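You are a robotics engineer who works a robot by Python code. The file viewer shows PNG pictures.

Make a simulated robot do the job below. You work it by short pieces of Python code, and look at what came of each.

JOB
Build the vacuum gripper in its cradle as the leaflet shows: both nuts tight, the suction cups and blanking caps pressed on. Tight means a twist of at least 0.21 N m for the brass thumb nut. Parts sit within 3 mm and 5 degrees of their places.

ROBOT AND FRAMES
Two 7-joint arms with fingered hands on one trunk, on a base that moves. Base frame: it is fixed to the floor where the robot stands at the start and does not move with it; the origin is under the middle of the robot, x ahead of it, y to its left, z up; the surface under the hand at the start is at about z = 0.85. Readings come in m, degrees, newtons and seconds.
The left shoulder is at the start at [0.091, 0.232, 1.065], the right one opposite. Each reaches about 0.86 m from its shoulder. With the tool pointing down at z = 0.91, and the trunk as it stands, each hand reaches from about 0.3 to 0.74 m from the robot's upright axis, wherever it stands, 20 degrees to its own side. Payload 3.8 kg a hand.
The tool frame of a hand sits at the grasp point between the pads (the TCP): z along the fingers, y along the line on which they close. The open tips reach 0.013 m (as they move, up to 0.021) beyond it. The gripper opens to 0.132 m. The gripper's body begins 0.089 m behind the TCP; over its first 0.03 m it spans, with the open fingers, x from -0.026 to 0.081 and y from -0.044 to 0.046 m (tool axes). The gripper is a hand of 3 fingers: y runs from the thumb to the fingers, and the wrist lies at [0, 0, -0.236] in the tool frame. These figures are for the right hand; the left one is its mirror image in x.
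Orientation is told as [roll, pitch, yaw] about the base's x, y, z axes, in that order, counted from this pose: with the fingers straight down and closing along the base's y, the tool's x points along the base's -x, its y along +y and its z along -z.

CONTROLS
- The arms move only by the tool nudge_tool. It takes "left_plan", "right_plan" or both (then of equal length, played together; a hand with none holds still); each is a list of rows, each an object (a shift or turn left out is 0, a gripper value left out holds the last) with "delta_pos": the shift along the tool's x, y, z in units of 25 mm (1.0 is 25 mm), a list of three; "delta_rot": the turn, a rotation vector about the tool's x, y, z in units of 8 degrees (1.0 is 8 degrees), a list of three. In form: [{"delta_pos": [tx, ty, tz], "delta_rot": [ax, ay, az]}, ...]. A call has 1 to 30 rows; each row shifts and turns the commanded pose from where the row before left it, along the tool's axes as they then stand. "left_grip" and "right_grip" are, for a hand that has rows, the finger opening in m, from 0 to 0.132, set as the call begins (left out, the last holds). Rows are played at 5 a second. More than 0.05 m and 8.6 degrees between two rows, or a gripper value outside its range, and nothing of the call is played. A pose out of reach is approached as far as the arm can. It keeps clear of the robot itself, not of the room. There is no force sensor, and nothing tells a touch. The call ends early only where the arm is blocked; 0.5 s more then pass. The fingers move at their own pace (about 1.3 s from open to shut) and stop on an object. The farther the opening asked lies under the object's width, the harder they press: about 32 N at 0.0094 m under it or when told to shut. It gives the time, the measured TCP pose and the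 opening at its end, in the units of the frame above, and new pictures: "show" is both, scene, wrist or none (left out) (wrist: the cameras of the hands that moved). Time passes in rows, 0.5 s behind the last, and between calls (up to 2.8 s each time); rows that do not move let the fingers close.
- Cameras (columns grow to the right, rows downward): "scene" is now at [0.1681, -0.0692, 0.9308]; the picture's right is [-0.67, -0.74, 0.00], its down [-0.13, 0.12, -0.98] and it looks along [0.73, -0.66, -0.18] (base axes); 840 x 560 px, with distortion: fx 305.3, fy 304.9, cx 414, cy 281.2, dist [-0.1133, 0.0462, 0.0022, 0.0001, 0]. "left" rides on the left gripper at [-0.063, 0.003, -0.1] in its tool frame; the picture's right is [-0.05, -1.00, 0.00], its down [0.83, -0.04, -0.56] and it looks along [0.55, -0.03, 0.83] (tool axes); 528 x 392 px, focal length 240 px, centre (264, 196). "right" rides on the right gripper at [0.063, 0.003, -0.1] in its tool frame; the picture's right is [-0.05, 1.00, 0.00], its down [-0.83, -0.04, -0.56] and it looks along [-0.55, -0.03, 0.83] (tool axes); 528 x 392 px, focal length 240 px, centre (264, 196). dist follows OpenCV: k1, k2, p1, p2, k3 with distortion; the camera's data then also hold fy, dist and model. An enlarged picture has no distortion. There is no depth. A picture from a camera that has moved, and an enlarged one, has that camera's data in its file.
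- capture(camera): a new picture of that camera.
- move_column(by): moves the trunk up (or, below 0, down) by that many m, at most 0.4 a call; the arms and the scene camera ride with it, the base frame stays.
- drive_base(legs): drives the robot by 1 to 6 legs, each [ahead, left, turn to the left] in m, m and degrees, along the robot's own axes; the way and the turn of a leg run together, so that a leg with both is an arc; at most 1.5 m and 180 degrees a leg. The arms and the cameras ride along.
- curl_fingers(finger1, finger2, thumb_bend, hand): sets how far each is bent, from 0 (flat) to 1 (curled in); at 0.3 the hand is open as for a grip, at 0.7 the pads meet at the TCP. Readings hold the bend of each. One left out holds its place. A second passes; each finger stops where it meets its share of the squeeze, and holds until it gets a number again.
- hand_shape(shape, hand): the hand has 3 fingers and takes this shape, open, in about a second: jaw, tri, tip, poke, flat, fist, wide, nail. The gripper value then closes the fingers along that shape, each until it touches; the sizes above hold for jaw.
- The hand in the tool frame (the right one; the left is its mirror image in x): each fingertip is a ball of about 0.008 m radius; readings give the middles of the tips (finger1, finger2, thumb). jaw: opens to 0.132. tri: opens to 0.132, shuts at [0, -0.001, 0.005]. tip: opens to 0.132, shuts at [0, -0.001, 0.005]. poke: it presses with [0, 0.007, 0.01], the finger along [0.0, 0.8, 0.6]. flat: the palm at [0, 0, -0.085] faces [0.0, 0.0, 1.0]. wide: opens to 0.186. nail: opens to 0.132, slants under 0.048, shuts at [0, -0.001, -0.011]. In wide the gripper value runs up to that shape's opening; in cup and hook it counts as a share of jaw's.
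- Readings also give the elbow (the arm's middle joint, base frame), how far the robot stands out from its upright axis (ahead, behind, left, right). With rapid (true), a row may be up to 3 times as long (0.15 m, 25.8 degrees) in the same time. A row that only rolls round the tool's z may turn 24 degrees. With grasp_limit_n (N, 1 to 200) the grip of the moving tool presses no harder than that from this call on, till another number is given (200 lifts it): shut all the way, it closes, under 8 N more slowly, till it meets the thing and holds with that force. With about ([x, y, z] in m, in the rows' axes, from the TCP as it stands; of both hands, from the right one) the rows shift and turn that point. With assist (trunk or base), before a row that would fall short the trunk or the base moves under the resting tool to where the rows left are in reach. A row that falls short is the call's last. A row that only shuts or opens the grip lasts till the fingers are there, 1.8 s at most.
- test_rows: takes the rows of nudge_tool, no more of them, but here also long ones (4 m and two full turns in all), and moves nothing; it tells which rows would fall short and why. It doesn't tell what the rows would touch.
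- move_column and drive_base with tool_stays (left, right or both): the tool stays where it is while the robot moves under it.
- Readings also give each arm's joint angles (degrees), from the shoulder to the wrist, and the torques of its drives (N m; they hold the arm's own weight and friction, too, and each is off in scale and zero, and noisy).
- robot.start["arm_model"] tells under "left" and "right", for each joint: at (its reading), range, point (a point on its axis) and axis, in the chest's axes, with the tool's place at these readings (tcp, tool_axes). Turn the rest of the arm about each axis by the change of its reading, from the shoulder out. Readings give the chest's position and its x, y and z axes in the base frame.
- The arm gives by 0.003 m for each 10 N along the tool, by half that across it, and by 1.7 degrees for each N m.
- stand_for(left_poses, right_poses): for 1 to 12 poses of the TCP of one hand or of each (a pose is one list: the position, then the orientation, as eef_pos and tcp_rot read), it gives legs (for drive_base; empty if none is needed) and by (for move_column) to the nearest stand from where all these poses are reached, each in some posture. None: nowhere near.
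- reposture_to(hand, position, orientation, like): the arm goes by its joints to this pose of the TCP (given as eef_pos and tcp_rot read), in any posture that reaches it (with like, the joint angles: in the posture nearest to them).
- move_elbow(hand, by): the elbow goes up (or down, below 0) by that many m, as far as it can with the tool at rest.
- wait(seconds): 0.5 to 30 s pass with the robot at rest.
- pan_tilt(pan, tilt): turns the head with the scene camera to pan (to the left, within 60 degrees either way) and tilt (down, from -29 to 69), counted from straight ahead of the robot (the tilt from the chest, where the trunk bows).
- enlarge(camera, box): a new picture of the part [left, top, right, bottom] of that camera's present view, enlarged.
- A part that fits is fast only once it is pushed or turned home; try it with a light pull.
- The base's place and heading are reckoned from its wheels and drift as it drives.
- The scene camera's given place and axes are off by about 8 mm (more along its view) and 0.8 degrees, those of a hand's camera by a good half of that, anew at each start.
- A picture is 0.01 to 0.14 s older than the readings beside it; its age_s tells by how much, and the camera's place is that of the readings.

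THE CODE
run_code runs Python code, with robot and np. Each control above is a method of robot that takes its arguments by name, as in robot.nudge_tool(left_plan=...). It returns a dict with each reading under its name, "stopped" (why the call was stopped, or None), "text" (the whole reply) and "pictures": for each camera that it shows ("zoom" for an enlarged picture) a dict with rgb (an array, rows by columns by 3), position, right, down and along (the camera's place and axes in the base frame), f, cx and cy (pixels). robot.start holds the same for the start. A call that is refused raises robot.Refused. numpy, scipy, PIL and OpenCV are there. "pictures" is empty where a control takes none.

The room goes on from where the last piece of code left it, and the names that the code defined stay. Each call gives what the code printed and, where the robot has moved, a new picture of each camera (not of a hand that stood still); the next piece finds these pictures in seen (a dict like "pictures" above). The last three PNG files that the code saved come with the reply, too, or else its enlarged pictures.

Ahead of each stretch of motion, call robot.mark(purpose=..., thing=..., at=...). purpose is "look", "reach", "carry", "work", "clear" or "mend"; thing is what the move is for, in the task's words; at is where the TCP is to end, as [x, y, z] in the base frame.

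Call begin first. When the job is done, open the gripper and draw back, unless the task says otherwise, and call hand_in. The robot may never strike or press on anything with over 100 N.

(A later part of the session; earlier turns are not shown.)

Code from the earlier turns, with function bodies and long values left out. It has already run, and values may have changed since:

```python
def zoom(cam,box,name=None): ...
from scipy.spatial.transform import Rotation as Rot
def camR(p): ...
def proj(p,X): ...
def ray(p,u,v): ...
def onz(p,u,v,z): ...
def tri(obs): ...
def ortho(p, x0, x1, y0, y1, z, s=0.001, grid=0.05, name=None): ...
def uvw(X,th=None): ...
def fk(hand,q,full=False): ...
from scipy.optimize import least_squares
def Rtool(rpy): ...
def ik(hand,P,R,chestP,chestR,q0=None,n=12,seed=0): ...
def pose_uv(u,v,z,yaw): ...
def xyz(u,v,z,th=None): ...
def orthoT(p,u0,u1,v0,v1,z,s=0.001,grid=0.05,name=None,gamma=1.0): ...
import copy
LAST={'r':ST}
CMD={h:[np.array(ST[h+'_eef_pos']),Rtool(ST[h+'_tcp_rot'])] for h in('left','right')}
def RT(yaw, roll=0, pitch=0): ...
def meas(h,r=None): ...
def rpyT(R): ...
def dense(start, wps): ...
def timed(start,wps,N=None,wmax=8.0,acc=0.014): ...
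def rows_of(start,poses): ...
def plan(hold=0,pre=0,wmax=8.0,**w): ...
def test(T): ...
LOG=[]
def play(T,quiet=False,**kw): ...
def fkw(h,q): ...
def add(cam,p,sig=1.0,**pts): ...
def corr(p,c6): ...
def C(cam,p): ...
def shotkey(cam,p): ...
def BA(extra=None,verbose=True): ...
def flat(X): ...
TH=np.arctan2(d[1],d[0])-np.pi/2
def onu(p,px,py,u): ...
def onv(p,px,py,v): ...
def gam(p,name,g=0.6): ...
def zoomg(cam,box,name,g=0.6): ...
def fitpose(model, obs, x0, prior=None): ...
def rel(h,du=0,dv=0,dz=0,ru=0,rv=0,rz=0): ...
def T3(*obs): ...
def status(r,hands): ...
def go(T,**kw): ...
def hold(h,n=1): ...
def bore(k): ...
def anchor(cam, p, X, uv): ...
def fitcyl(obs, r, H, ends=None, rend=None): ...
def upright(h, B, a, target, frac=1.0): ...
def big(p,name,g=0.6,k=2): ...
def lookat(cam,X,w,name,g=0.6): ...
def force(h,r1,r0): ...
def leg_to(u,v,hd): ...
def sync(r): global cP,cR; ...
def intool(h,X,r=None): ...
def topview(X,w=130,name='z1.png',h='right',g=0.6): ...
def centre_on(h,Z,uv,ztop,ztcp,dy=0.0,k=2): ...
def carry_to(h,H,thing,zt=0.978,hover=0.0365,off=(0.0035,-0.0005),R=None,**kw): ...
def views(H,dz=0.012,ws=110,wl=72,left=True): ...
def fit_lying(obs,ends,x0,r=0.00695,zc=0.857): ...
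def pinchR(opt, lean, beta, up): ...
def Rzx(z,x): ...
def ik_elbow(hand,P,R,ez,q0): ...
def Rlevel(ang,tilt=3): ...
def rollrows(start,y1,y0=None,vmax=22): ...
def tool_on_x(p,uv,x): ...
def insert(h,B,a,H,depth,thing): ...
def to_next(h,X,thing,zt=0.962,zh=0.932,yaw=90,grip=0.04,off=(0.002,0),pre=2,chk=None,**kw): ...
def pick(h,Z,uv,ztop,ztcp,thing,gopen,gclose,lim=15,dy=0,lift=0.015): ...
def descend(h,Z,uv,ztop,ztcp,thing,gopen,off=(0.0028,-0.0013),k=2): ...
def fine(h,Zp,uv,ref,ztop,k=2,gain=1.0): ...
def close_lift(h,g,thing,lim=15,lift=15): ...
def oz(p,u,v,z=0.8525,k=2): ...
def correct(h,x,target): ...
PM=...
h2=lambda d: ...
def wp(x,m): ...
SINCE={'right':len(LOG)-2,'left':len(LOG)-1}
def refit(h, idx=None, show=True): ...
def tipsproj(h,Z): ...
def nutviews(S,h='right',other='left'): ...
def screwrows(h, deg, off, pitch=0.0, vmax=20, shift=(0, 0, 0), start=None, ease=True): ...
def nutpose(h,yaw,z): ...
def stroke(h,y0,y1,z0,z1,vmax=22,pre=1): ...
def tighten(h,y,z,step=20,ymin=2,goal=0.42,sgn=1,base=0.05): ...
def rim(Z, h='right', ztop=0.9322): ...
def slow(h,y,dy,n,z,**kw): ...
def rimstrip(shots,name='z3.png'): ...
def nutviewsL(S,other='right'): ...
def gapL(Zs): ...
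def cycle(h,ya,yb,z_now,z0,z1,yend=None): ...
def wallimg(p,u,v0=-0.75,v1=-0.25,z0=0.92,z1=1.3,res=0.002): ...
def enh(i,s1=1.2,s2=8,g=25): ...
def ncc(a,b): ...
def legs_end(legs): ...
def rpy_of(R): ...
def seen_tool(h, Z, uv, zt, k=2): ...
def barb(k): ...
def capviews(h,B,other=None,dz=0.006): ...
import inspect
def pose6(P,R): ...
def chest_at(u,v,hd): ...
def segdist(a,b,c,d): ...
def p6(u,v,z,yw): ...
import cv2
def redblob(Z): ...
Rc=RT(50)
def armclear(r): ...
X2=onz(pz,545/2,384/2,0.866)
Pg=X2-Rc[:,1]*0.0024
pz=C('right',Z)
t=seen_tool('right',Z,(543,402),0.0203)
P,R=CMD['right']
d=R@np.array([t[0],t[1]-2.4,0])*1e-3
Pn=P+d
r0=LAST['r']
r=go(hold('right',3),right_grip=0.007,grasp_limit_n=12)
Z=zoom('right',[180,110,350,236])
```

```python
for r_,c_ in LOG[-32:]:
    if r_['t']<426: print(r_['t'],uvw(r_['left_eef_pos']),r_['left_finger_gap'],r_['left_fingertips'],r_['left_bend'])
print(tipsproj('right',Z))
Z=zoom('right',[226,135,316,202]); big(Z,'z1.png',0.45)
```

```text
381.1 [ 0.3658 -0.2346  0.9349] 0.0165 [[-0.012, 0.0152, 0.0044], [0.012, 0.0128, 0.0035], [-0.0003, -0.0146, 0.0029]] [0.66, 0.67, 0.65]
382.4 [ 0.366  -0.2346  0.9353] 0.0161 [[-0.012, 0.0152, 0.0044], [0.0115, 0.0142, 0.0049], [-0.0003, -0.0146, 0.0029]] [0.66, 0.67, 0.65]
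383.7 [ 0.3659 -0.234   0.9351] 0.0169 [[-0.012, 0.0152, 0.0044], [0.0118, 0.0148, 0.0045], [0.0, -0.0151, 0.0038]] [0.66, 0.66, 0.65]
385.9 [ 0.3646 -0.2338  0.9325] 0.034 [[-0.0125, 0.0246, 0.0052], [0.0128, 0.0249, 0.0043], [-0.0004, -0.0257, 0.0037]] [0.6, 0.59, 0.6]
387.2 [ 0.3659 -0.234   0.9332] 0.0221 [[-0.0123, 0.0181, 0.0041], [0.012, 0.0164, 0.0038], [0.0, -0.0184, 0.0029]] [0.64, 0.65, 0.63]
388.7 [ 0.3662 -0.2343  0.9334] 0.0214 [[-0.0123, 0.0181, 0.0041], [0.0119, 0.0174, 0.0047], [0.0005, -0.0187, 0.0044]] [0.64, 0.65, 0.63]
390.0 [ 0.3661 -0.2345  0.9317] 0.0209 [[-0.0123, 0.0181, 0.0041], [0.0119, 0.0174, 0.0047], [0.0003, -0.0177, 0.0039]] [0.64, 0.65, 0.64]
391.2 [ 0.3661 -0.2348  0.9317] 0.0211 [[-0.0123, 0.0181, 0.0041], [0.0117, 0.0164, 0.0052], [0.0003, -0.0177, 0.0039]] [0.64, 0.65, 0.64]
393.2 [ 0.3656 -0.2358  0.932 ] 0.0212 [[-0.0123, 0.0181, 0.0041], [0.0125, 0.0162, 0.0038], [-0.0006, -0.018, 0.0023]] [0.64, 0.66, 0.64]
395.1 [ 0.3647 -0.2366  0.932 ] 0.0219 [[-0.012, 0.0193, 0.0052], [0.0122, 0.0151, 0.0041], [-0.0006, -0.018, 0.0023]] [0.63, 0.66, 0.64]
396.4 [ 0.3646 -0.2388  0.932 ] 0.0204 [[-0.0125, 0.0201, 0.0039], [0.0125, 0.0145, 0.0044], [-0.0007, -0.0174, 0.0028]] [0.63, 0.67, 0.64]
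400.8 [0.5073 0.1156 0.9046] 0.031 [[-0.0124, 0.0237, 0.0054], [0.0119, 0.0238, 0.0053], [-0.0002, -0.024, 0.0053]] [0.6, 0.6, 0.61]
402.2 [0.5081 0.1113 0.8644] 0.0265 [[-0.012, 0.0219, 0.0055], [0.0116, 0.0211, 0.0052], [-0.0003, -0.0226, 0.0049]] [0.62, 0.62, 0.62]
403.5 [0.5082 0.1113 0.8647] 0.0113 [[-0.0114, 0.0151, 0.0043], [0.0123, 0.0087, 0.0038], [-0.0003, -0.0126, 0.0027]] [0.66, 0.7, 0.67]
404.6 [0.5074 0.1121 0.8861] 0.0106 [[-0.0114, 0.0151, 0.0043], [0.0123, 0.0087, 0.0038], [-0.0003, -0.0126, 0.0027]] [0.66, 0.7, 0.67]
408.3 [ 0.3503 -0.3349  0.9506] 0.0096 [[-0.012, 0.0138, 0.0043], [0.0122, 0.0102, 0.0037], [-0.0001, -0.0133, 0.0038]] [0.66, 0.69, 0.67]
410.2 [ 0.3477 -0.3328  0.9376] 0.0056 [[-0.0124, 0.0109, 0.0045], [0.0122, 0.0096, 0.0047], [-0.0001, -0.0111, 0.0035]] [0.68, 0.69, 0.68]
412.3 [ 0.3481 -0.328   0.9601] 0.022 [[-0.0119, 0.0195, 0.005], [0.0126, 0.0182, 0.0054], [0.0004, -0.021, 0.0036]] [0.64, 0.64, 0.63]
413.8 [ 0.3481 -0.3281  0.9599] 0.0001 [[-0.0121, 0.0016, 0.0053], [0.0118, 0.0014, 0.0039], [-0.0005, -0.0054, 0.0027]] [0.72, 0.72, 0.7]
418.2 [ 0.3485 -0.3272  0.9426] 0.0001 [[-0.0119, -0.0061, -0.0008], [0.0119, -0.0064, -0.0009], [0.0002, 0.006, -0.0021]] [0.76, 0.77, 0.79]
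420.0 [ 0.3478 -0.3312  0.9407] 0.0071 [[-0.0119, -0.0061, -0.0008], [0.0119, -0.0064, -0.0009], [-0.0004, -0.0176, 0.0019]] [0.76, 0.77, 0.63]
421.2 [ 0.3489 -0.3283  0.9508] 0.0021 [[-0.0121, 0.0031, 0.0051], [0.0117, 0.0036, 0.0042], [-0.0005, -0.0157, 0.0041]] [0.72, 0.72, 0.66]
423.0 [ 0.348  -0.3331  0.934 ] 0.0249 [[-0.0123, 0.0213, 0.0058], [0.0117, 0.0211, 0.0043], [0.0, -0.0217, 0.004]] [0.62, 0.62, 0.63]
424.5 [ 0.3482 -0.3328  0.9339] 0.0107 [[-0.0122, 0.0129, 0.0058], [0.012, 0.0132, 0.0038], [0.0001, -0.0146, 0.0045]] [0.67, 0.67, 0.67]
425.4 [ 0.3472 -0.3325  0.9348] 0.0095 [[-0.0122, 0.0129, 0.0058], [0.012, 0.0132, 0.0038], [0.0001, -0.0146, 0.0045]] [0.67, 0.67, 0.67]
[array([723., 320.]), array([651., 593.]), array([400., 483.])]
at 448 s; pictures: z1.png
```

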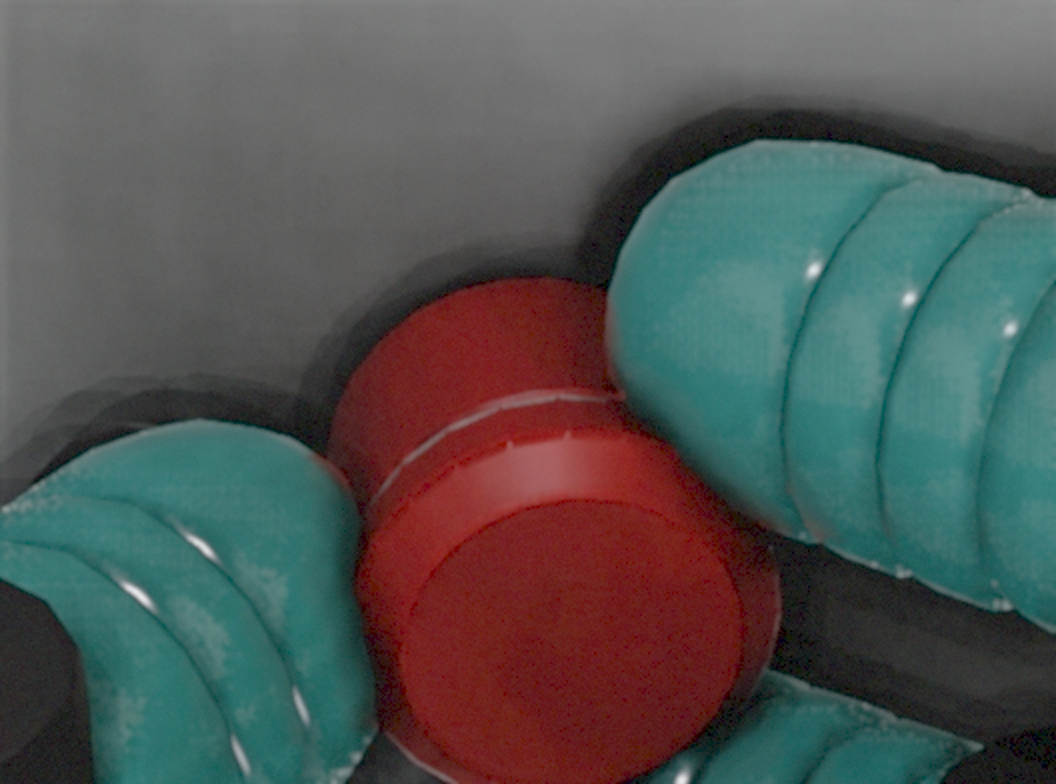

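```python
Bf=barb('F3') if False else None
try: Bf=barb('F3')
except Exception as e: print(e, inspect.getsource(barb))
print(Bf)
robot.mark(purpose='carry',thing='second blanking cap to far barb 3',at=(xyz(*Bf)+[0,0,0.007]).tolist() if Bf is not None else xyz(0.379,-0.375,0.935).tolist())
P,R=CMD['right']
r=go(plan(right=[(P+[0,0,0.012],R,0.04,0.004),(P+[0,0,0.05]+xyz(-0.003,0,0),R,0.1,0)])); print(uvw(r['right_elbow']),armclear(r))
Z=zoom('right',[180,110,350,236]); big(Z,'z1.png',0.6)
```

```text
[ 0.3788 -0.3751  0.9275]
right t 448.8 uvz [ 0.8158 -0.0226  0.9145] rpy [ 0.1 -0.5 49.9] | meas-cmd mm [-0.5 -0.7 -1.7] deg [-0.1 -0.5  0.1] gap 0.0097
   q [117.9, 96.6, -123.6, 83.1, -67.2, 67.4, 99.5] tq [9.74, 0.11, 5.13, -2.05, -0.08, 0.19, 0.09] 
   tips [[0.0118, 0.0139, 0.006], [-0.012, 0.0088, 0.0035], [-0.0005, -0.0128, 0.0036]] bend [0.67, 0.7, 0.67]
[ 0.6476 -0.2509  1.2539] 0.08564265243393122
at 449 s; pictures: scene, right, z1.png
```

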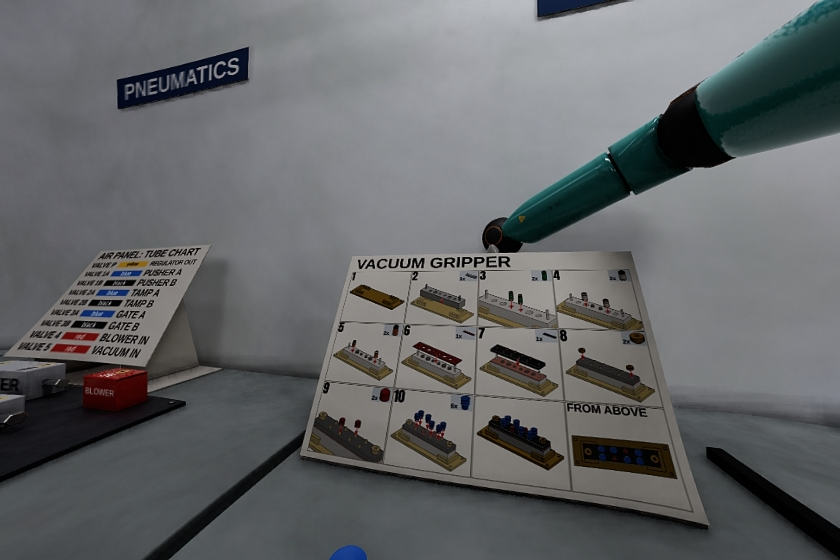

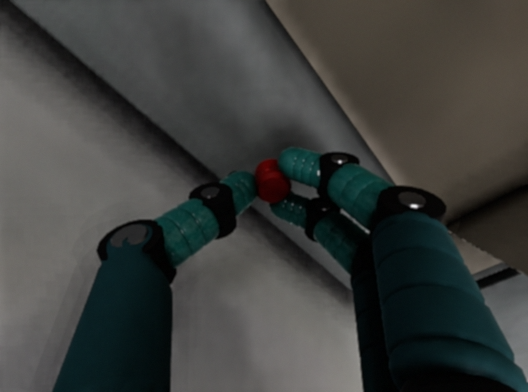

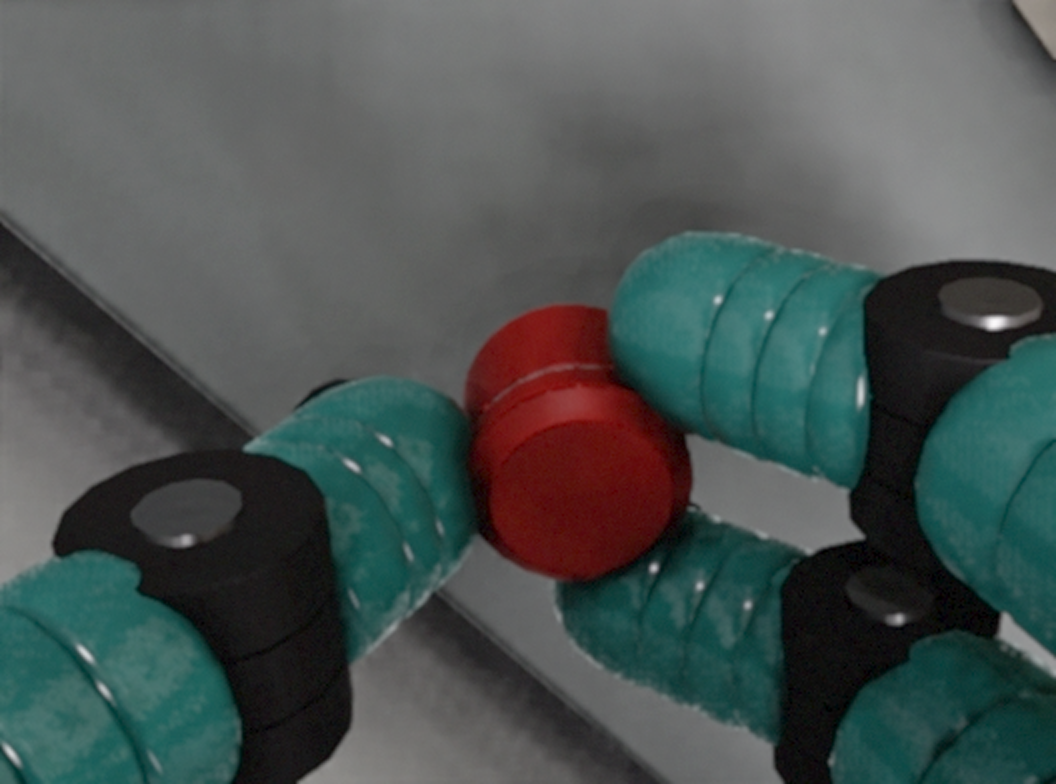

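```python
def to_here(P,R,stand):
    # a bench pose meant for another stand, as it lies relative to the robot at its present stand
    x,y,h=LAST['r']['robot x, y, heading']; Q=Rot.from_euler('z',np.radians(h)-(np.radians(stand[2])+TH)).as_matrix()
    return Q@(P-xyz(stand[0],stand[1],0))+[x,y,0],Q@R
HS=(-0.040,-0.3546,0)
Pe,Re=to_here(xyz(0.379,-0.378,1.125),RT(180),HS); print(uvw(Pe),rpyT(Re))
T=plan(right=[(xyz(0.808,-0.022,1.175),RT(55),0.2,0.03),(xyz(0.60,0.08,1.175),RT(135),0.22,0.08),(Pe,Re,0.22,0)],wmax=11)
print(len(T['right'])); print(np.array([np.r_[uvw(p),rpyT(R_)[2]] for p,R_ in T['right']]).round(3))
r=go(T,rapid=True)
Z=zoom('right',[180,110,350,236]); big(Z,'z1.png',0.6)
```

```text
[0.3458 0.2209 1.125 ] [   0.        0.     -120.7145]
26
[[   0.816   -0.022    0.923   50.131]
 [   0.815   -0.022    0.943   50.515]
 [   0.814   -0.022    0.976   51.159]
 [   0.813   -0.022    1.02    51.996]
 [   0.812   -0.022    1.063   52.844]
 [   0.81    -0.022    1.107   53.692]
 [   0.808   -0.022    1.151   54.665]
 [   0.785   -0.011    1.175   63.699]
 [   0.757    0.003    1.175   74.436]
 [   0.73     0.016    1.175   85.174]
 [   0.702    0.03     1.175   95.911]
 [   0.674    0.044    1.175  106.648]
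 [   0.646    0.058    1.175  117.385]
 [   0.619    0.072    1.173  128.122]
 [   0.591    0.086    1.171  138.86 ]
 [   0.565    0.1      1.167  149.597]
 [   0.538    0.114    1.163  160.334]
 [   0.512    0.129    1.158  171.071]
 [   0.486    0.143    1.153 -178.192]
 [   0.46     0.158    1.147 -167.454]
 [   0.434    0.172    1.142 -156.717]
 [   0.407    0.187    1.137 -145.98 ]
 [   0.382    0.201    1.132 -135.394]
 [   0.362    0.212    1.128 -127.239]
 [   0.35     0.219    1.126 -122.391]
 [   0.346    0.221    1.125 -120.714]]
right t 454.5 uvz [0.3448 0.219  1.1221] rpy [   0.3    0.2 -120.7] | meas-cmd mm [-1.  -1.9 -2.9] deg [-0.3  0.2  0. ] gap 0.0076
   q [134.1, 47.9, -84.5, 96.2, -58.6, 90.5, -14.1] tq [13.81, 3.49, 5.26, -3.4, -0.04, 0.07, 0.09] 
   tips [[0.0131, 0.0129, 0.0045], [-0.0121, 0.0098, 0.0049], [-0.0005, -0.0128, 0.0036]] bend [0.67, 0.69, 0.67]
at 454 s; pictures: scene, right, z1.png
```

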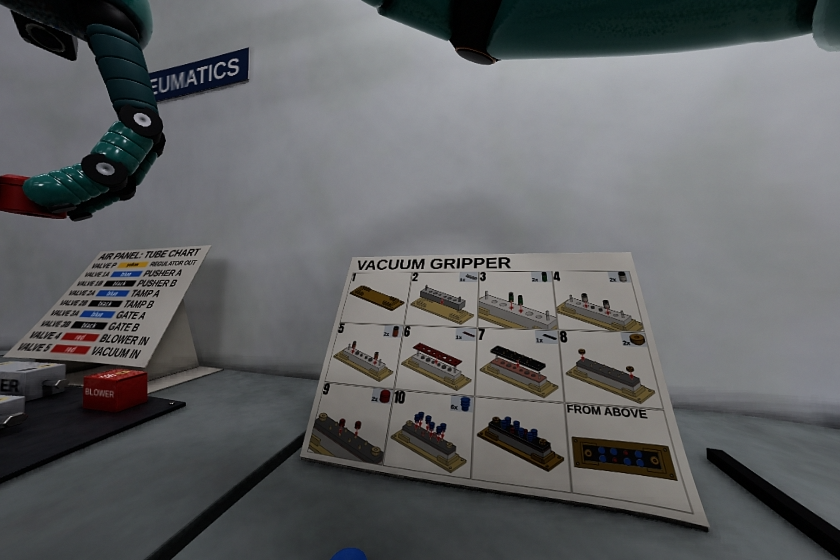

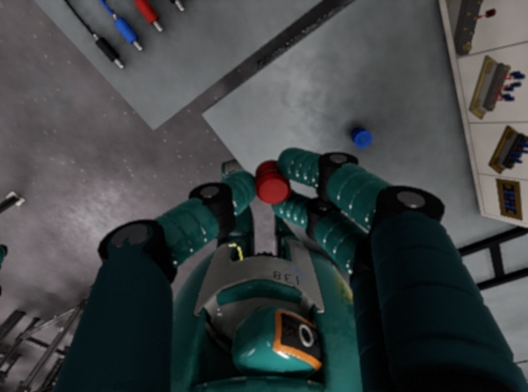

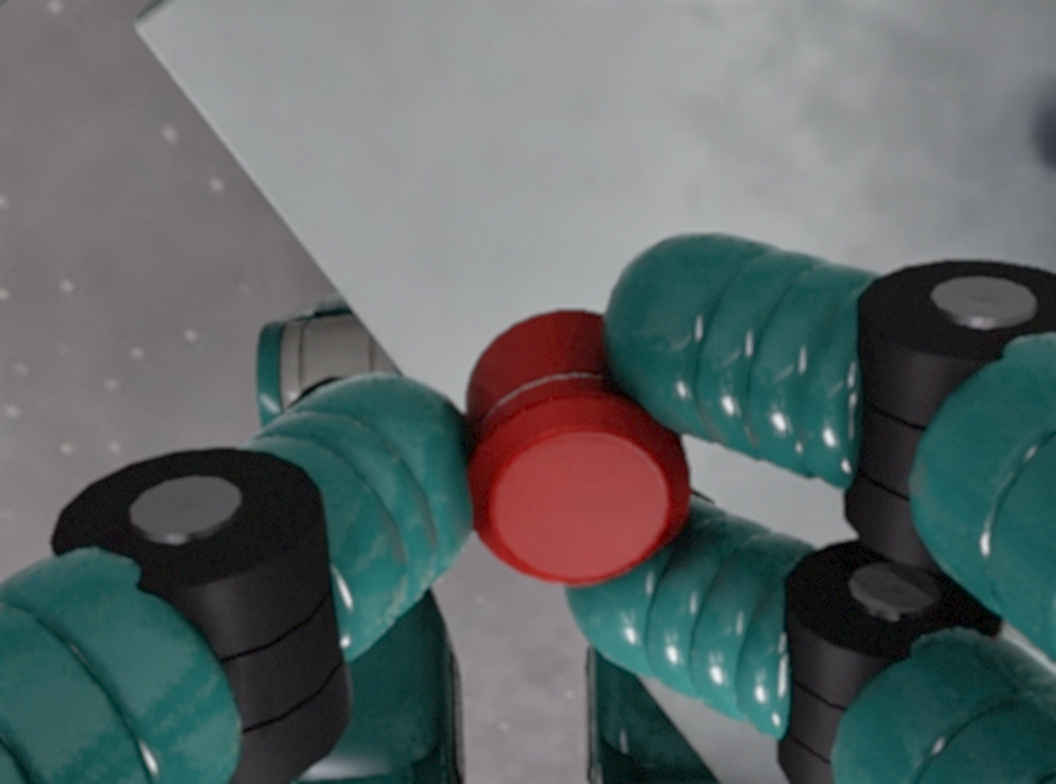

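```python
HS=(-0.058,-0.347,0)
L=leg_to(*HS); print(L,[legs_end([np.array(L)*f]) for f in (.25,.5,.75,1)])
r=robot.drive_base(legs=[L]); print(r['stopped']); sync(r)
r=robot.pan_tilt(pan=0,tilt=6); sync(r)
print(uvw(meas('right')[0]),uvw(meas('left')[0]),r['right_finger_gap'])
r=robot.move_column(by=-0.1); print(r['stopped']); sync(r); status(r,['left','right'])
SINCE['left']=SINCE['right']=len(LOG); LOG.append(({k:v for k,v in r.items() if k!='pictures'},copy.deepcopy(CMD)))
Z=zoom('right',[180,50,350,236]); big(Z,'z1.png',0.6)
```

```text
[-0.2679127027705783, -0.11183730627618184, -59.285547169343175] [(array([ 0.092, -0.197]), np.float64(44.5)), (array([ 0.056, -0.26 ]), np.float64(29.6)), (array([ 0.005, -0.311]), np.float64(14.8)), (array([-0.058, -0.347]), np.float64(0.0))]
None
robot [-0.0552 -0.3521  0.    ] 0.8855471693431802 chest [-0.1608, -0.3137, 1.15] [0.505, 0.28, 0.483, 0.366]
robot [-0.0555 -0.3522  0.    ] 0.8855471693431802 chest [-0.1618, -0.3127, 1.1506] [0.504, 0.28, 0.483, 0.366]
[ 0.359  -0.3681  1.1222] [ 0.3431 -0.1938  1.1281] 0.008
None
robot [-0.0556 -0.3522  0.    ] 0.8855471693431802 chest [-0.1297, -0.3261, 1.0425] [0.504, 0.28, 0.485, 0.364]
left t 460.8 uvz [ 0.3431 -0.1945  1.0298] rpy [-0.1 -0.1 80.9] | meas-cmd mm [0. 0. 0.] deg [0. 0. 0.] gap 0.0258
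   q [120.3, 65.7, -45.4, 114.8, -63.7, 115.1, 75.3] tq [15.74, 2.61, 4.11, -0.4, -0.23, -0.19, -0.18] 
   tips [[-0.0114, 0.0224, 0.0046], [0.012, 0.0203, 0.006], [0.0005, -0.0222, 0.0047]] bend [0.62, 0.62, 0.62]
right t 460.8 uvz [ 0.3601 -0.3696  1.0235] rpy [   0.4    0.2 -179.2] | meas-cmd mm [0. 0. 0.] deg [0. 0. 0.] gap 0.008
   q [130.5, 46.0, -57.4, 102.0, -68.8, 109.3, 1.1] tq [14.22, 3.72, 5.37, -1.75, -0.07, 0.01, 0.0] 
   tips [[0.0131, 0.0129, 0.0045], [-0.0127, 0.0089, 0.0047], [-0.0005, -0.0128, 0.0036]] bend [0.67, 0.7, 0.67]
at 461 s; pictures: scene, right, left, z1.png
```

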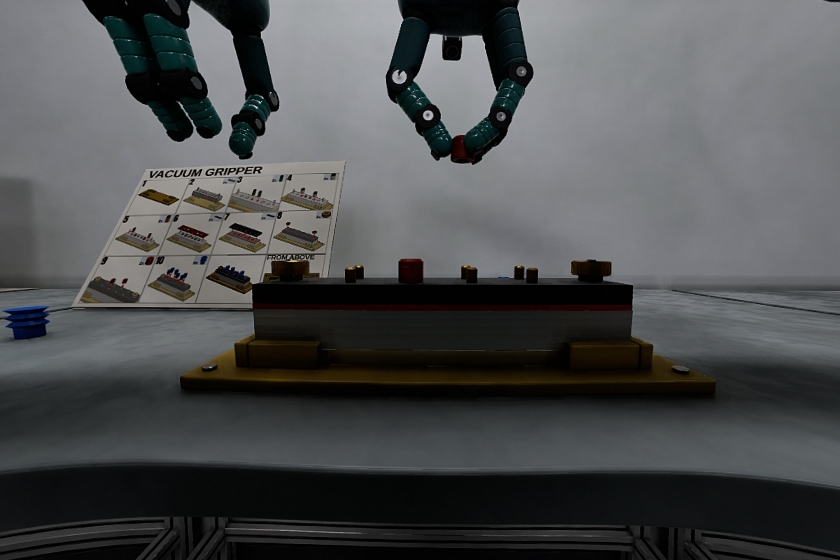

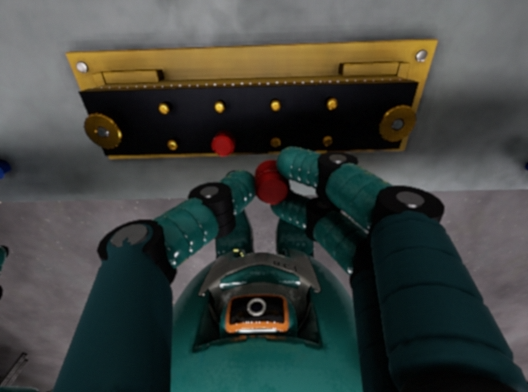

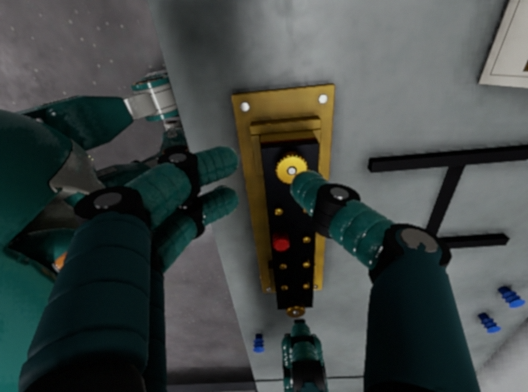

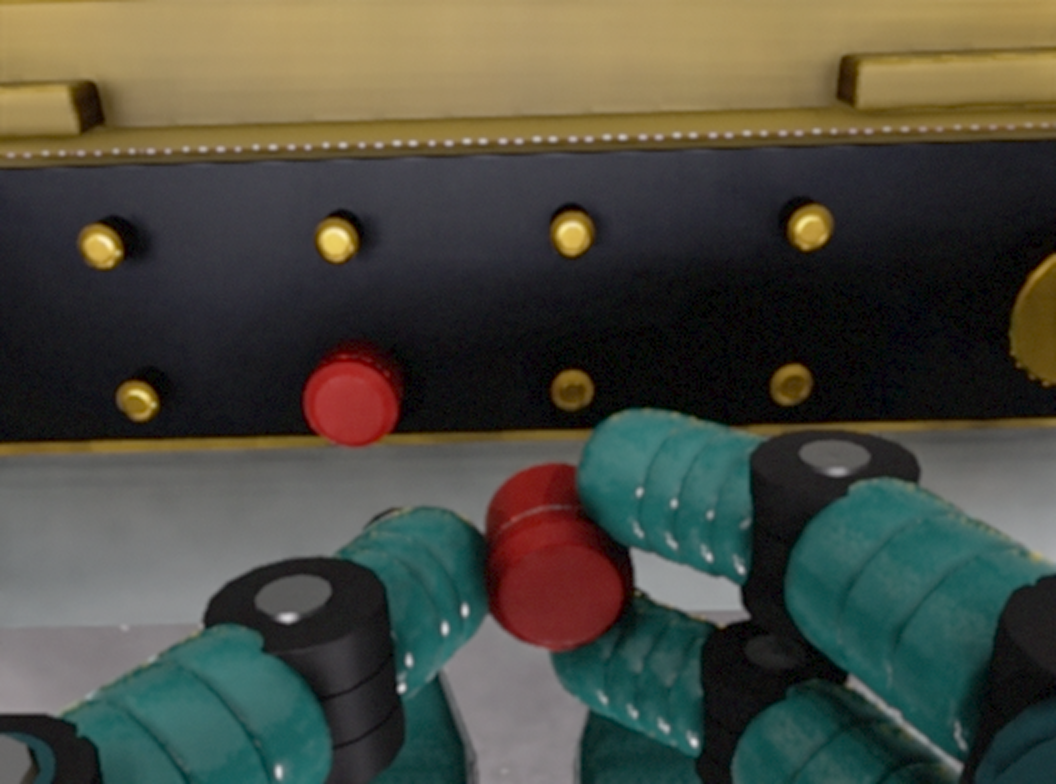

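```python
pz=C('right',Z)
obs={'F1':(101,248),'F2':(337,243),'F3':(572,235),'F4':(810,229),'N1':(137,403),'N3':(573,393),'N4':(791,387)}
D=[]
for k,(a,b) in obs.items():
    X=uvw(onz(pz,a/2,b/2,0.9275)); print(k,X,((X-barb(k))*1000).round(1)); D.append(X-barb(k))
print(np.mean(D,0)*1000); print(PM)
P,R=meas('right')
Zs=lookat('scene',uvw(P)+[0,0,-0.008],110,'z1.png',0.45); ps=C('scene',Zs)
Zb=lookat('scene',barb('F3'),200,'z2.png',0.45); pb=C('scene',Zb)
print({k:proj(pb,xyz(*barb(k))).round(0) for k in ('F3','N3','F4','N4','N2')})
Zo=zoom('right',[226,135,316,202]); big(Zo,'z3.png',0.45)
```

```text
F1 [ 0.3779 -0.2863  0.9275] [-0.9  0.8  0. ]
F2 [ 0.3771 -0.3305  0.9275] [-1.7  0.6  0. ]
F3 [ 0.3769 -0.3741  0.9275] [-1.9  1.   0. ]
F4 [ 0.3763 -0.418   0.9275] [-2.5  1.1  0. ]
N1 [ 0.3475 -0.2855  0.9275] [-1.3  1.6  0. ]
N3 [ 0.3464 -0.374   0.9275] [-2.4  1.1  0. ]
N4 [ 0.346  -0.4177  0.9275] [-2.8  1.4  0. ]
[-1.9299  1.0924  0.    ]
{'s': (0, 0.118, 0), 'sR': (0, -0.118, 0), 'tLN': (-0.028, 0.135, 0), 'tLF': (0.028, 0.135, 0), 'tRN': (-0.028, -0.135, 0), 'tRF': (0.028, -0.135, 0), 'N1': (-0.015, 0.066, 0.01), 'F1': (0.015, 0.066, 0.01), 'N2': (-0.015, 0.022, 0.01), 'F2': (0.015, 0.022, 0.01), 'N3': (-0.015, -0.022, 0.01), 'F3': (0.015, -0.022, 0.01), 'N4': (-0.015, -0.066, 0.01), 'F4': (0.015, -0.066, 0.01), 'bLN': (-0.028, 0.135, -0.014), 'bRN': (-0.028, -0.135, -0.014), 'bLF': (0.028, 0.135, -0.014), 'bRF': (0.028, -0.135, -0.014)}
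{'F3': array([411., 286.]), 'N3': array([435., 293.]), 'F4': array([631., 285.]), 'N4': array([686., 293.]), 'N2': array([186., 294.])}
at 461 s; pictures: z1.png, z2.png, z3.png
```

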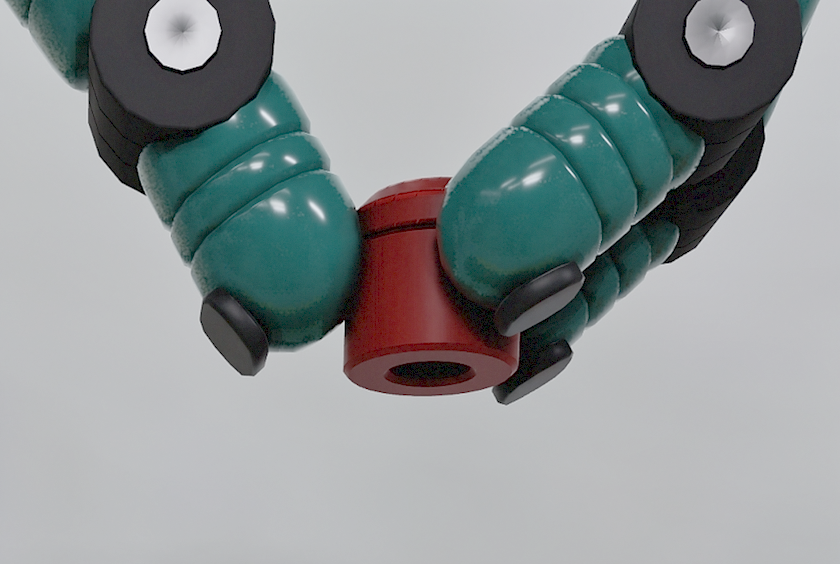

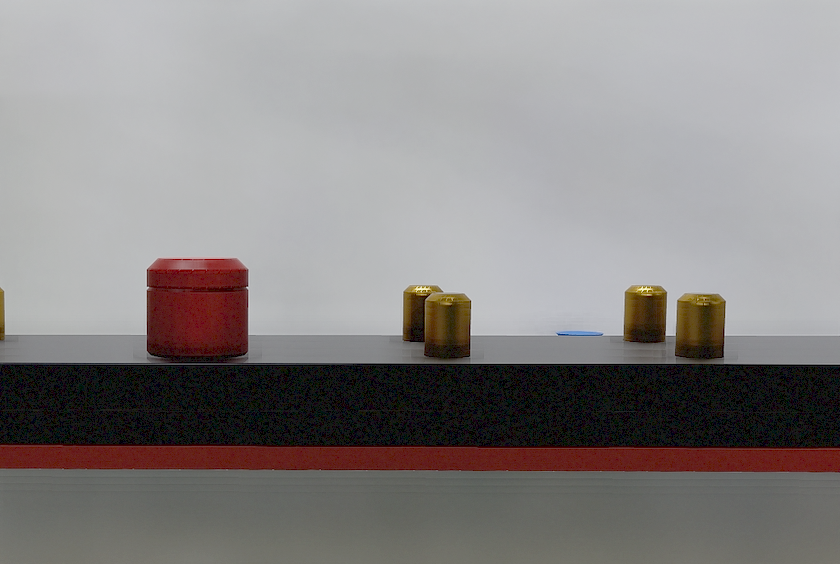

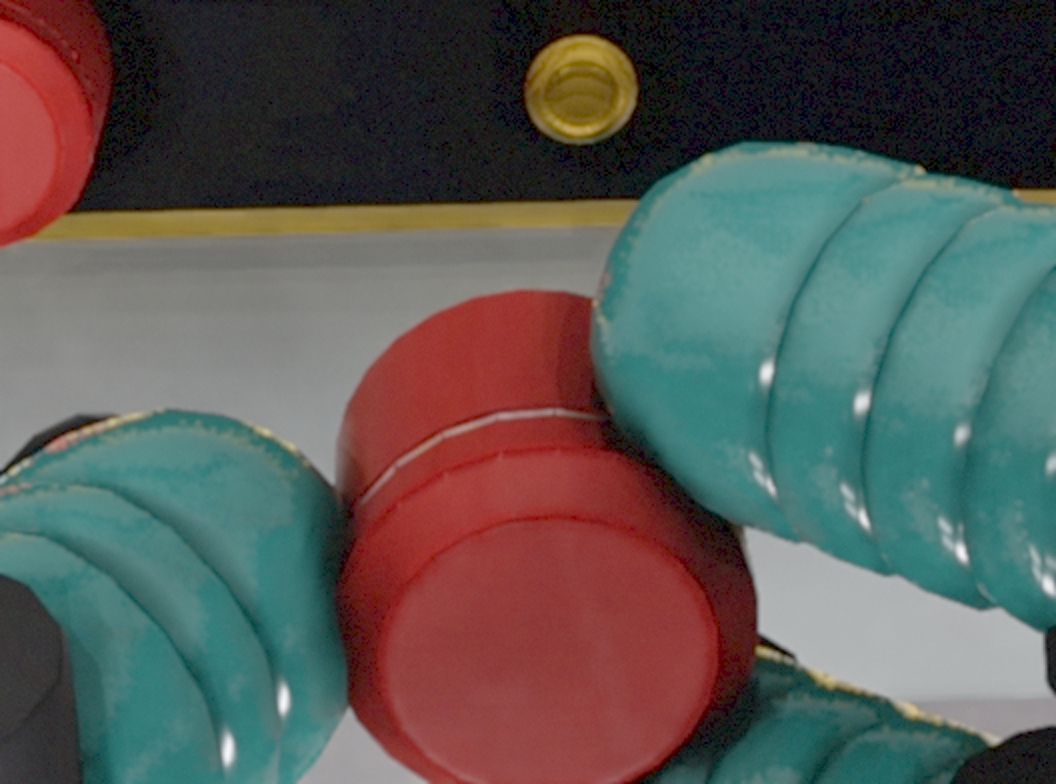

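```python
def circ(A,a,r,n=720):
    e1=np.cross(a,[1,0,0]);e1/=np.linalg.norm(e1);e2=np.cross(a,e1);t=np.linspace(0,2*np.pi,n)[:,None]; return A+r*(np.cos(t)*e1+np.sin(t)*e2)
def fitpart(p,B0,circles,sil=(),fix=None,k=1,r0=0.009):
    # circles: (height over foot, radius, [pixels on that circle]); sil: pixels on the side outline (radius r0)
    def ax(x): a=xyz(x[3],x[4],1); return xyz(*(B0+x[:3])),a/np.linalg.norm(a)
    def f(x):
        A,a=ax(x); res=[]
        for hgt,rad,pts in circles:
            c=proj(p,circ(A+a*hgt,a,rad))*k
            for uv in pts:
                d=np.linalg.norm(c-uv,axis=1); i=min(d.argmin(),len(c)-2); t_=c[i+1]-c[i]; t_/=np.linalg.norm(t_); e=np.array(uv)-c[i]; res.append(t_[0]*e[1]-t_[1]*e[0])
        for uv in sil:
            d=ray(p,uv[0]/k,uv[1]/k); n=np.cross(d,a); n/=np.linalg.norm(n); res.append((abs((p['position']-A)@n)-r0)*p['f']*k/np.linalg.norm(A-p['position']))
        return np.r_[res,x[:3]/0.003]
    o=least_squares(f,np.zeros(5),x_scale=[.001]*3+[.03]*2,diff_step=None); A,a=ax(o.x)
    print('foot',uvw(A),'lean u,v',np.degrees(np.arctan(o.x[3:])).round(1),'res',o.fun.round(1)); return A,a
P,R=meas('right'); B0=uvw(P+R@[0,0.0024,0.016])
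A1,a1=fitpart(ps,B0,[(0,0.0086,[(431,395),(431,350),(380,389),(485,389)]),(0,0.0045,[(388,372),(476,373),(431,385),(431,361)]),(0.012,0.009,[(365,237),(400,230),(436,227)])],sil=[(346,330),(344.5,362),(520,345),(519.5,362)])
po=C('right',Zo)
A2,a2=fitpart(po,B0,[(0.0165,0.007,[(381,668),(719,655),(552,517),(430,563),(670,553),(425,760),(675,757)]),(0.0004,0.009,[(530,290),(450,308),(390,350),(350,400),(585,296)]),(0.0145,0.009,[(756,610),(340,605),(550,448),(430,478)])],k=2)
for A,a in((A1,a1),(A2,a2)): print('tool frame foot',(R.T@(A-P)*1000).round(1),'axis',(R.T@a).round(3))
```

```text
foot [ 0.3632 -0.3723  1.0081] lean u,v [-2.5 -2.1] res [-0.6 -1.3  1.  -0.1 -0.4 -1.5 -0.3 -1.2 -1.3  1.8  2.1  1.   0.9  0.1  0.5  1.  -0.1  0.2]
foot [ 0.3593 -0.3687  1.008 ] lean u,v [-1.6 -1.5] res [-0.5 -0.9  0.  -0.5  1.3  1.4  4.7  1.7  1.  -1.7  0.8  0.8 -6.2 -4.6  0.3  2.9 -0.3  1.2  0.2]
tool frame foot [ 3.1  2.6 15.4] axis [-0.041  0.043 -0.998]
tool frame foot [-0.8 -1.1 15.5] axis [-0.024  0.033 -0.999]
at 461 s; pictures: none, as the robot has not moved
```

```python
r=robot.capture(camera='right'); print({k:r[k] for k in r if k in('t','right_eef_pos','left_eef_pos','robot x, y, heading','chest position')}); print(uvw(r['pictures']['right']['position']),uvw(Zo['position']),uvw(Z['position']), uvw(P+R@[0.063,0.003,-0.1]))
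print(list(r.keys())[:8])
```

```text
{}
[ 0.4216 -0.3687  1.1239] [ 0.4216 -0.3687  1.1239] [ 0.4216 -0.3687  1.1239] [ 0.4228 -0.3711  1.1237]
['stopped', 'text', 'taken', 'pictures']
at 461 s; pictures: none, as the robot has not moved
```

```python
def cam_tcp(h):
    # settled TCP reading, from the hand camera's reported place and axes
    p=robot.capture(camera=h)['pictures'][h]; sx=1 if h=='right' else -1
    A=np.array([p['right'],p['down'],p['along']]).T
    return p,A
def resync(h):
    p,A=cam_tcp(h); R=A@CAMAX[h].T; P=np.array(p['position'])-R@CAMP[h]; return P,R
CAMAX={};CAMP={}
for h in('left','right'):
    p0=robot.start['pictures'][h]; R0=Rtool(robot.start[h+'_tcp_rot']); P0=np.array(robot.start[h+'_eef_pos'])
    CAMAX[h]=R0.T@np.array([p0['right'],p0['down'],p0['along']]).T; CAMP[h]=R0.T@(np.array(p0['position'])-P0)
    P_,R_=resync(h); R_=Rot.from_matrix(R_).as_matrix(); print(h,CAMP[h],uvw(P_),rpyT(R_),uvw(CMD[h][0])); CMD[h]=[P_,R_]
SINCE['left']=SINCE['right']=len(LOG)
OFF=np.array([-0.0019,0.0011,0]); 
def barb(k): return np.array([0.3638+PM[k][0],-0.3531+PM[k][1],0.9275])+OFF
B=barb('F3')
av=np.array([np.tan(np.radians(-2.0)),np.tan(np.radians(-1.8)),1]); av/=np.linalg.norm(av)
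Pt,Rt=upright('right',uvw(A2),av,B+[0,0,0.005])
robot.mark(purpose='carry',thing='second blanking cap to far barb 3',at=(Pt-[0,0,0.015]).tolist())
r=go(plan(right=[(Pt+[0,0,0.025],Rt,0.12,0.015),(Pt,Rt,0.05,0)]))
Zs,Zp,Zo=capviews('right',B,'left')
```

```text
left [-0.0633  0.0017 -0.1013] [ 0.34   -0.1957  1.0294] [-0.2063 -0.2023 80.7946] [ 0.3431 -0.1945  1.0298]
right [ 0.064   0.003  -0.1007] [ 0.3577 -0.3668  1.0231] [   0.2138    0.1001 -179.3576] [ 0.3601 -0.3696  1.0235]
right t 462.3 uvz [ 0.3774 -0.3725  0.9465] rpy [   1.9   -1.8 -179.3] | meas-cmd mm [ 1.5 -0.8 -1. ] deg [ 0.1  0.1 -0.1] gap 0.008
   q [126.9, 47.4, -68.2, 104.1, -72.7, 100.1, -2.8] tq [14.63, 3.37, 5.83, -1.58, -0.01, 0.14, 0.06] 
   tips [[0.0131, 0.0129, 0.0045], [-0.0127, 0.0089, 0.0047], [-0.0005, -0.0128, 0.0036]] bend [0.67, 0.7, 0.67]
at 462 s; pictures: scene, right, z1.png, z2.png, z3.png
```

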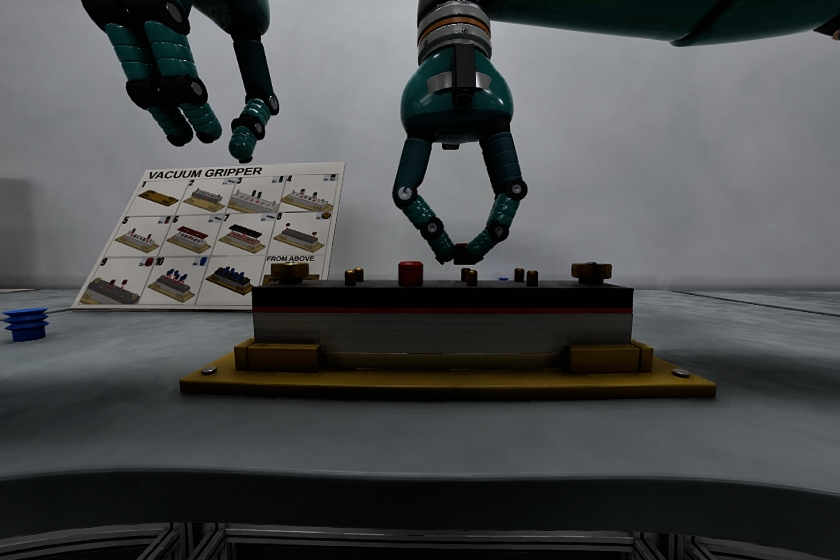

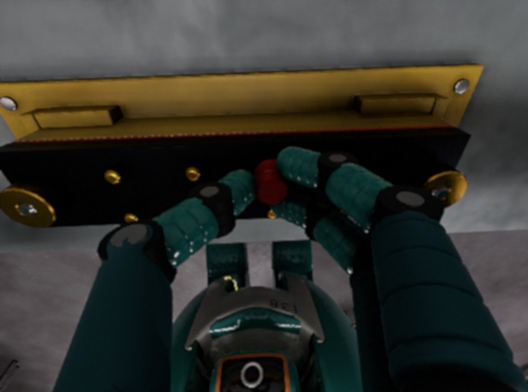

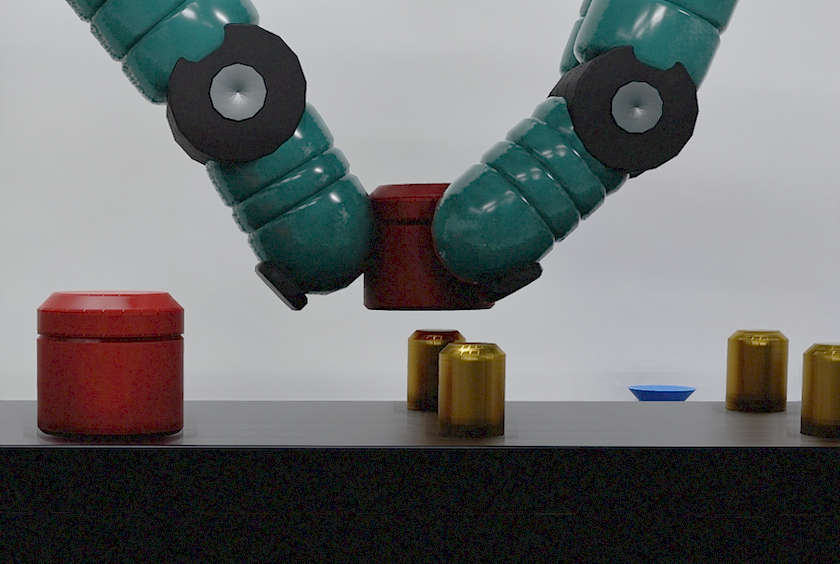

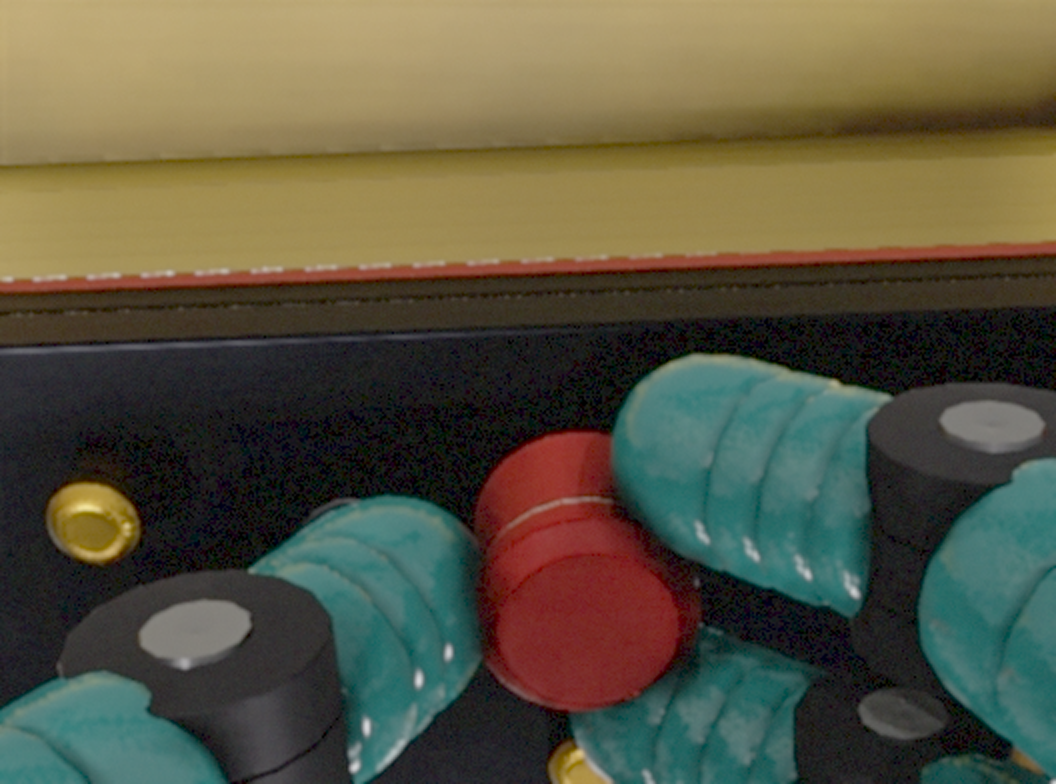

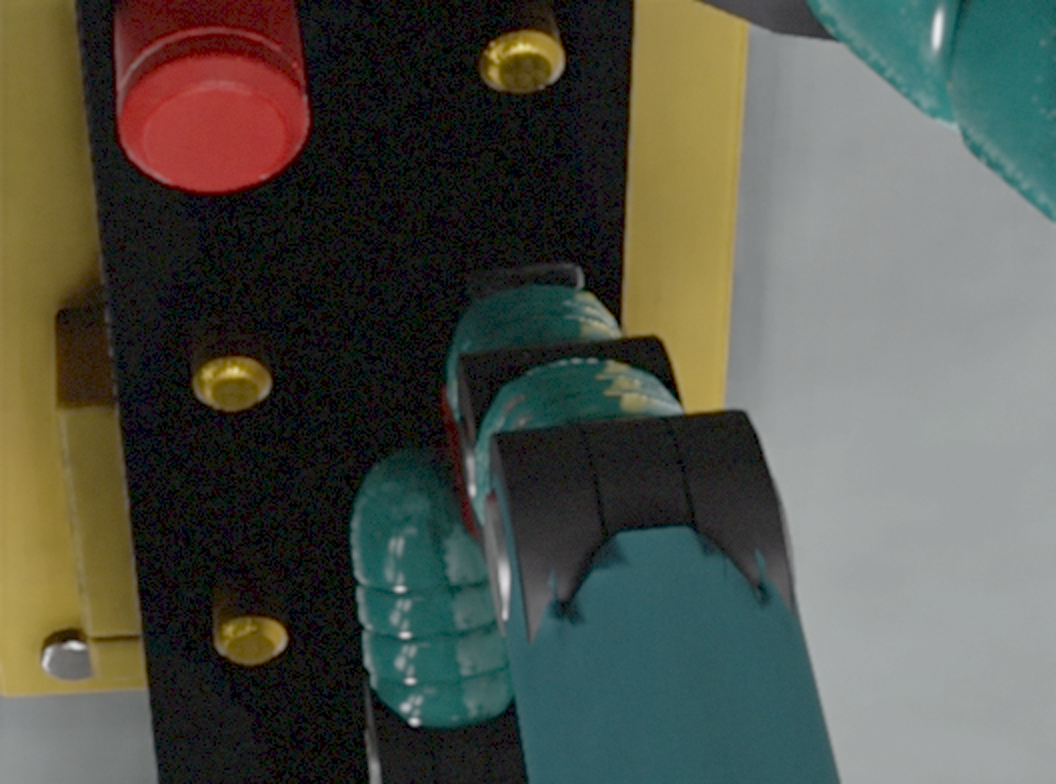

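```python
pp=C('right',Zp)
Zw=zoom('right',[90,140,310,240]); big(Zw,'z1.png',0.45); pw=C('right',Zw)
def brassblobs(Z,amin=60):
    im=Z['rgb'].astype(int); m=((im[...,0]>70)&(im[...,0]>1.5*im[...,2])&(im[...,1]>0.6*im[...,0])).astype(np.uint8)
    n,lab,st,ce=cv2.connectedComponentsWithStats(m); return [(ce[i].round(1),st[i,2:]) for i in range(1,n) if amin<st[i,4]<4000]
print(brassblobs(Zw))
XF2=uvw(onz(pp,92/2,527/2,0.9275)); print('F2',XF2)
P,R=meas('right')
A3,a3=fitpart(pp,uvw(P+R@[0,0.0024,0.016]),[(0.0165,0.007,[(502,630),(679,622),(590,555),(592,700)]),(0.0004,0.009,[(575,432),(530,444),(495,472),(478,510),(608,434)]),(0.012,0.009,[(510,525),(550,503),(590,498)])],k=2)
```

```text
[(array([23.8, 19.8]), array([  53,   42, 1951], dtype=int32)), (array([247.5, 154.3]), array([ 30,  29, 411], dtype=int32)), (array([ 55.6, 163.7]), array([ 33,  30, 683], dtype=int32)), (array([435.9, 255.5]), array([ 19,  20, 235], dtype=int32)), (array([ 99.8, 261.4]), array([ 28,  17, 288], dtype=int32))]
F2 [ 0.3773 -0.3318  0.9275]
foot [ 0.377  -0.3749  0.9303] lean u,v [-0.3  0.5] res [-1.8 -0.2 -3.4  0.1 -0.7 -0.3  0.1 -0.  -0.3  1.6  2.3  1.1  0.   0.2 -0.1]
at 462 s; pictures: z1.png
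```

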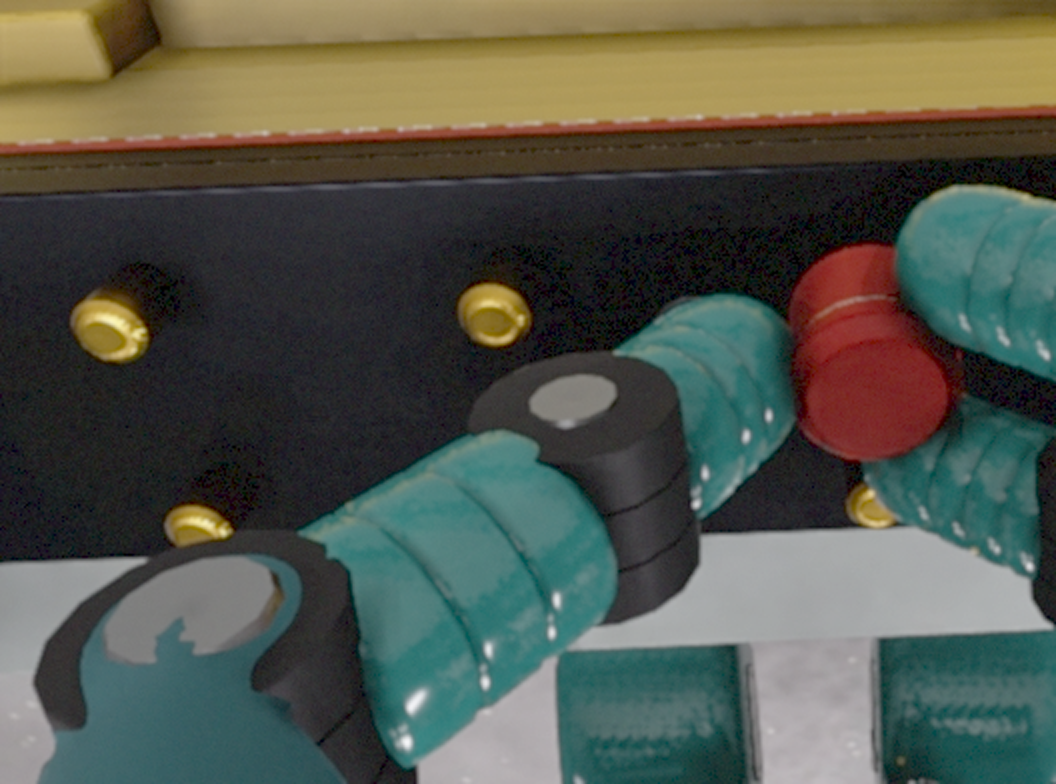

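```python
XF1=uvw(onz(pw,105/2,334/2,0.9275)); XF2=uvw(onz(pw,492/2,321/2,0.9275)); XN3=uvw(onz(pw,874/2,511/2,0.9275))
print(XF1,XF2,XN3,'F3 est',2*XF2-XF1, XN3+[0.030,0,0], 'spacing',np.linalg.norm(XF1-XF2))
```

```text
[ 0.3778 -0.2874  0.9275] [ 0.377  -0.3316  0.9275] [ 0.346  -0.3748  0.9275] F3 est [ 0.3762 -0.3757  0.9275] [ 0.376  -0.3748  0.9275] spacing 0.04413532012520029
at 462 s; pictures: none, as the robot has not moved
```

```python
robot.mark(purpose='work',thing='press second blanking cap onto far barb 3',at=(CMD['right'][0]-[0,0,0.013]).tolist())
r0=LAST['r']; h='right'
r=go({h:[rel(h,-0.9,-0.8,-1),rel(h,-0.9,-0.8,-3),rel(h,-0.9,-0.8,-5.5),rel(h,-0.9,-0.8,-8),rel(h,-0.9,-0.8,-10)]}); print(force(h,r,r0))
Zs,Zp,Zo=capviews('right',B)
```

```text
right t 463.8 uvz [ 0.3771 -0.3731  0.9368] rpy [   1.9   -1.8 -179.3] | meas-cmd mm [ 2.2 -0.7 -0.7] deg [ 0.1  0.1 -0.1] gap 0.0077
   q [125.9, 47.7, -68.5, 105.2, -73.6, 99.3, -2.5] tq [14.73, 3.37, 5.77, -1.48, 0.09, 0.16, 0.04] 
   tips [[0.0128, 0.0112, 0.0039], [-0.0122, 0.0093, 0.0037], [-0.0001, -0.011, 0.0028]] bend [0.69, 0.7, 0.68]
[-0.4 -0.1  0. ]
at 464 s; pictures: scene, right, z1.png, z2.png
```

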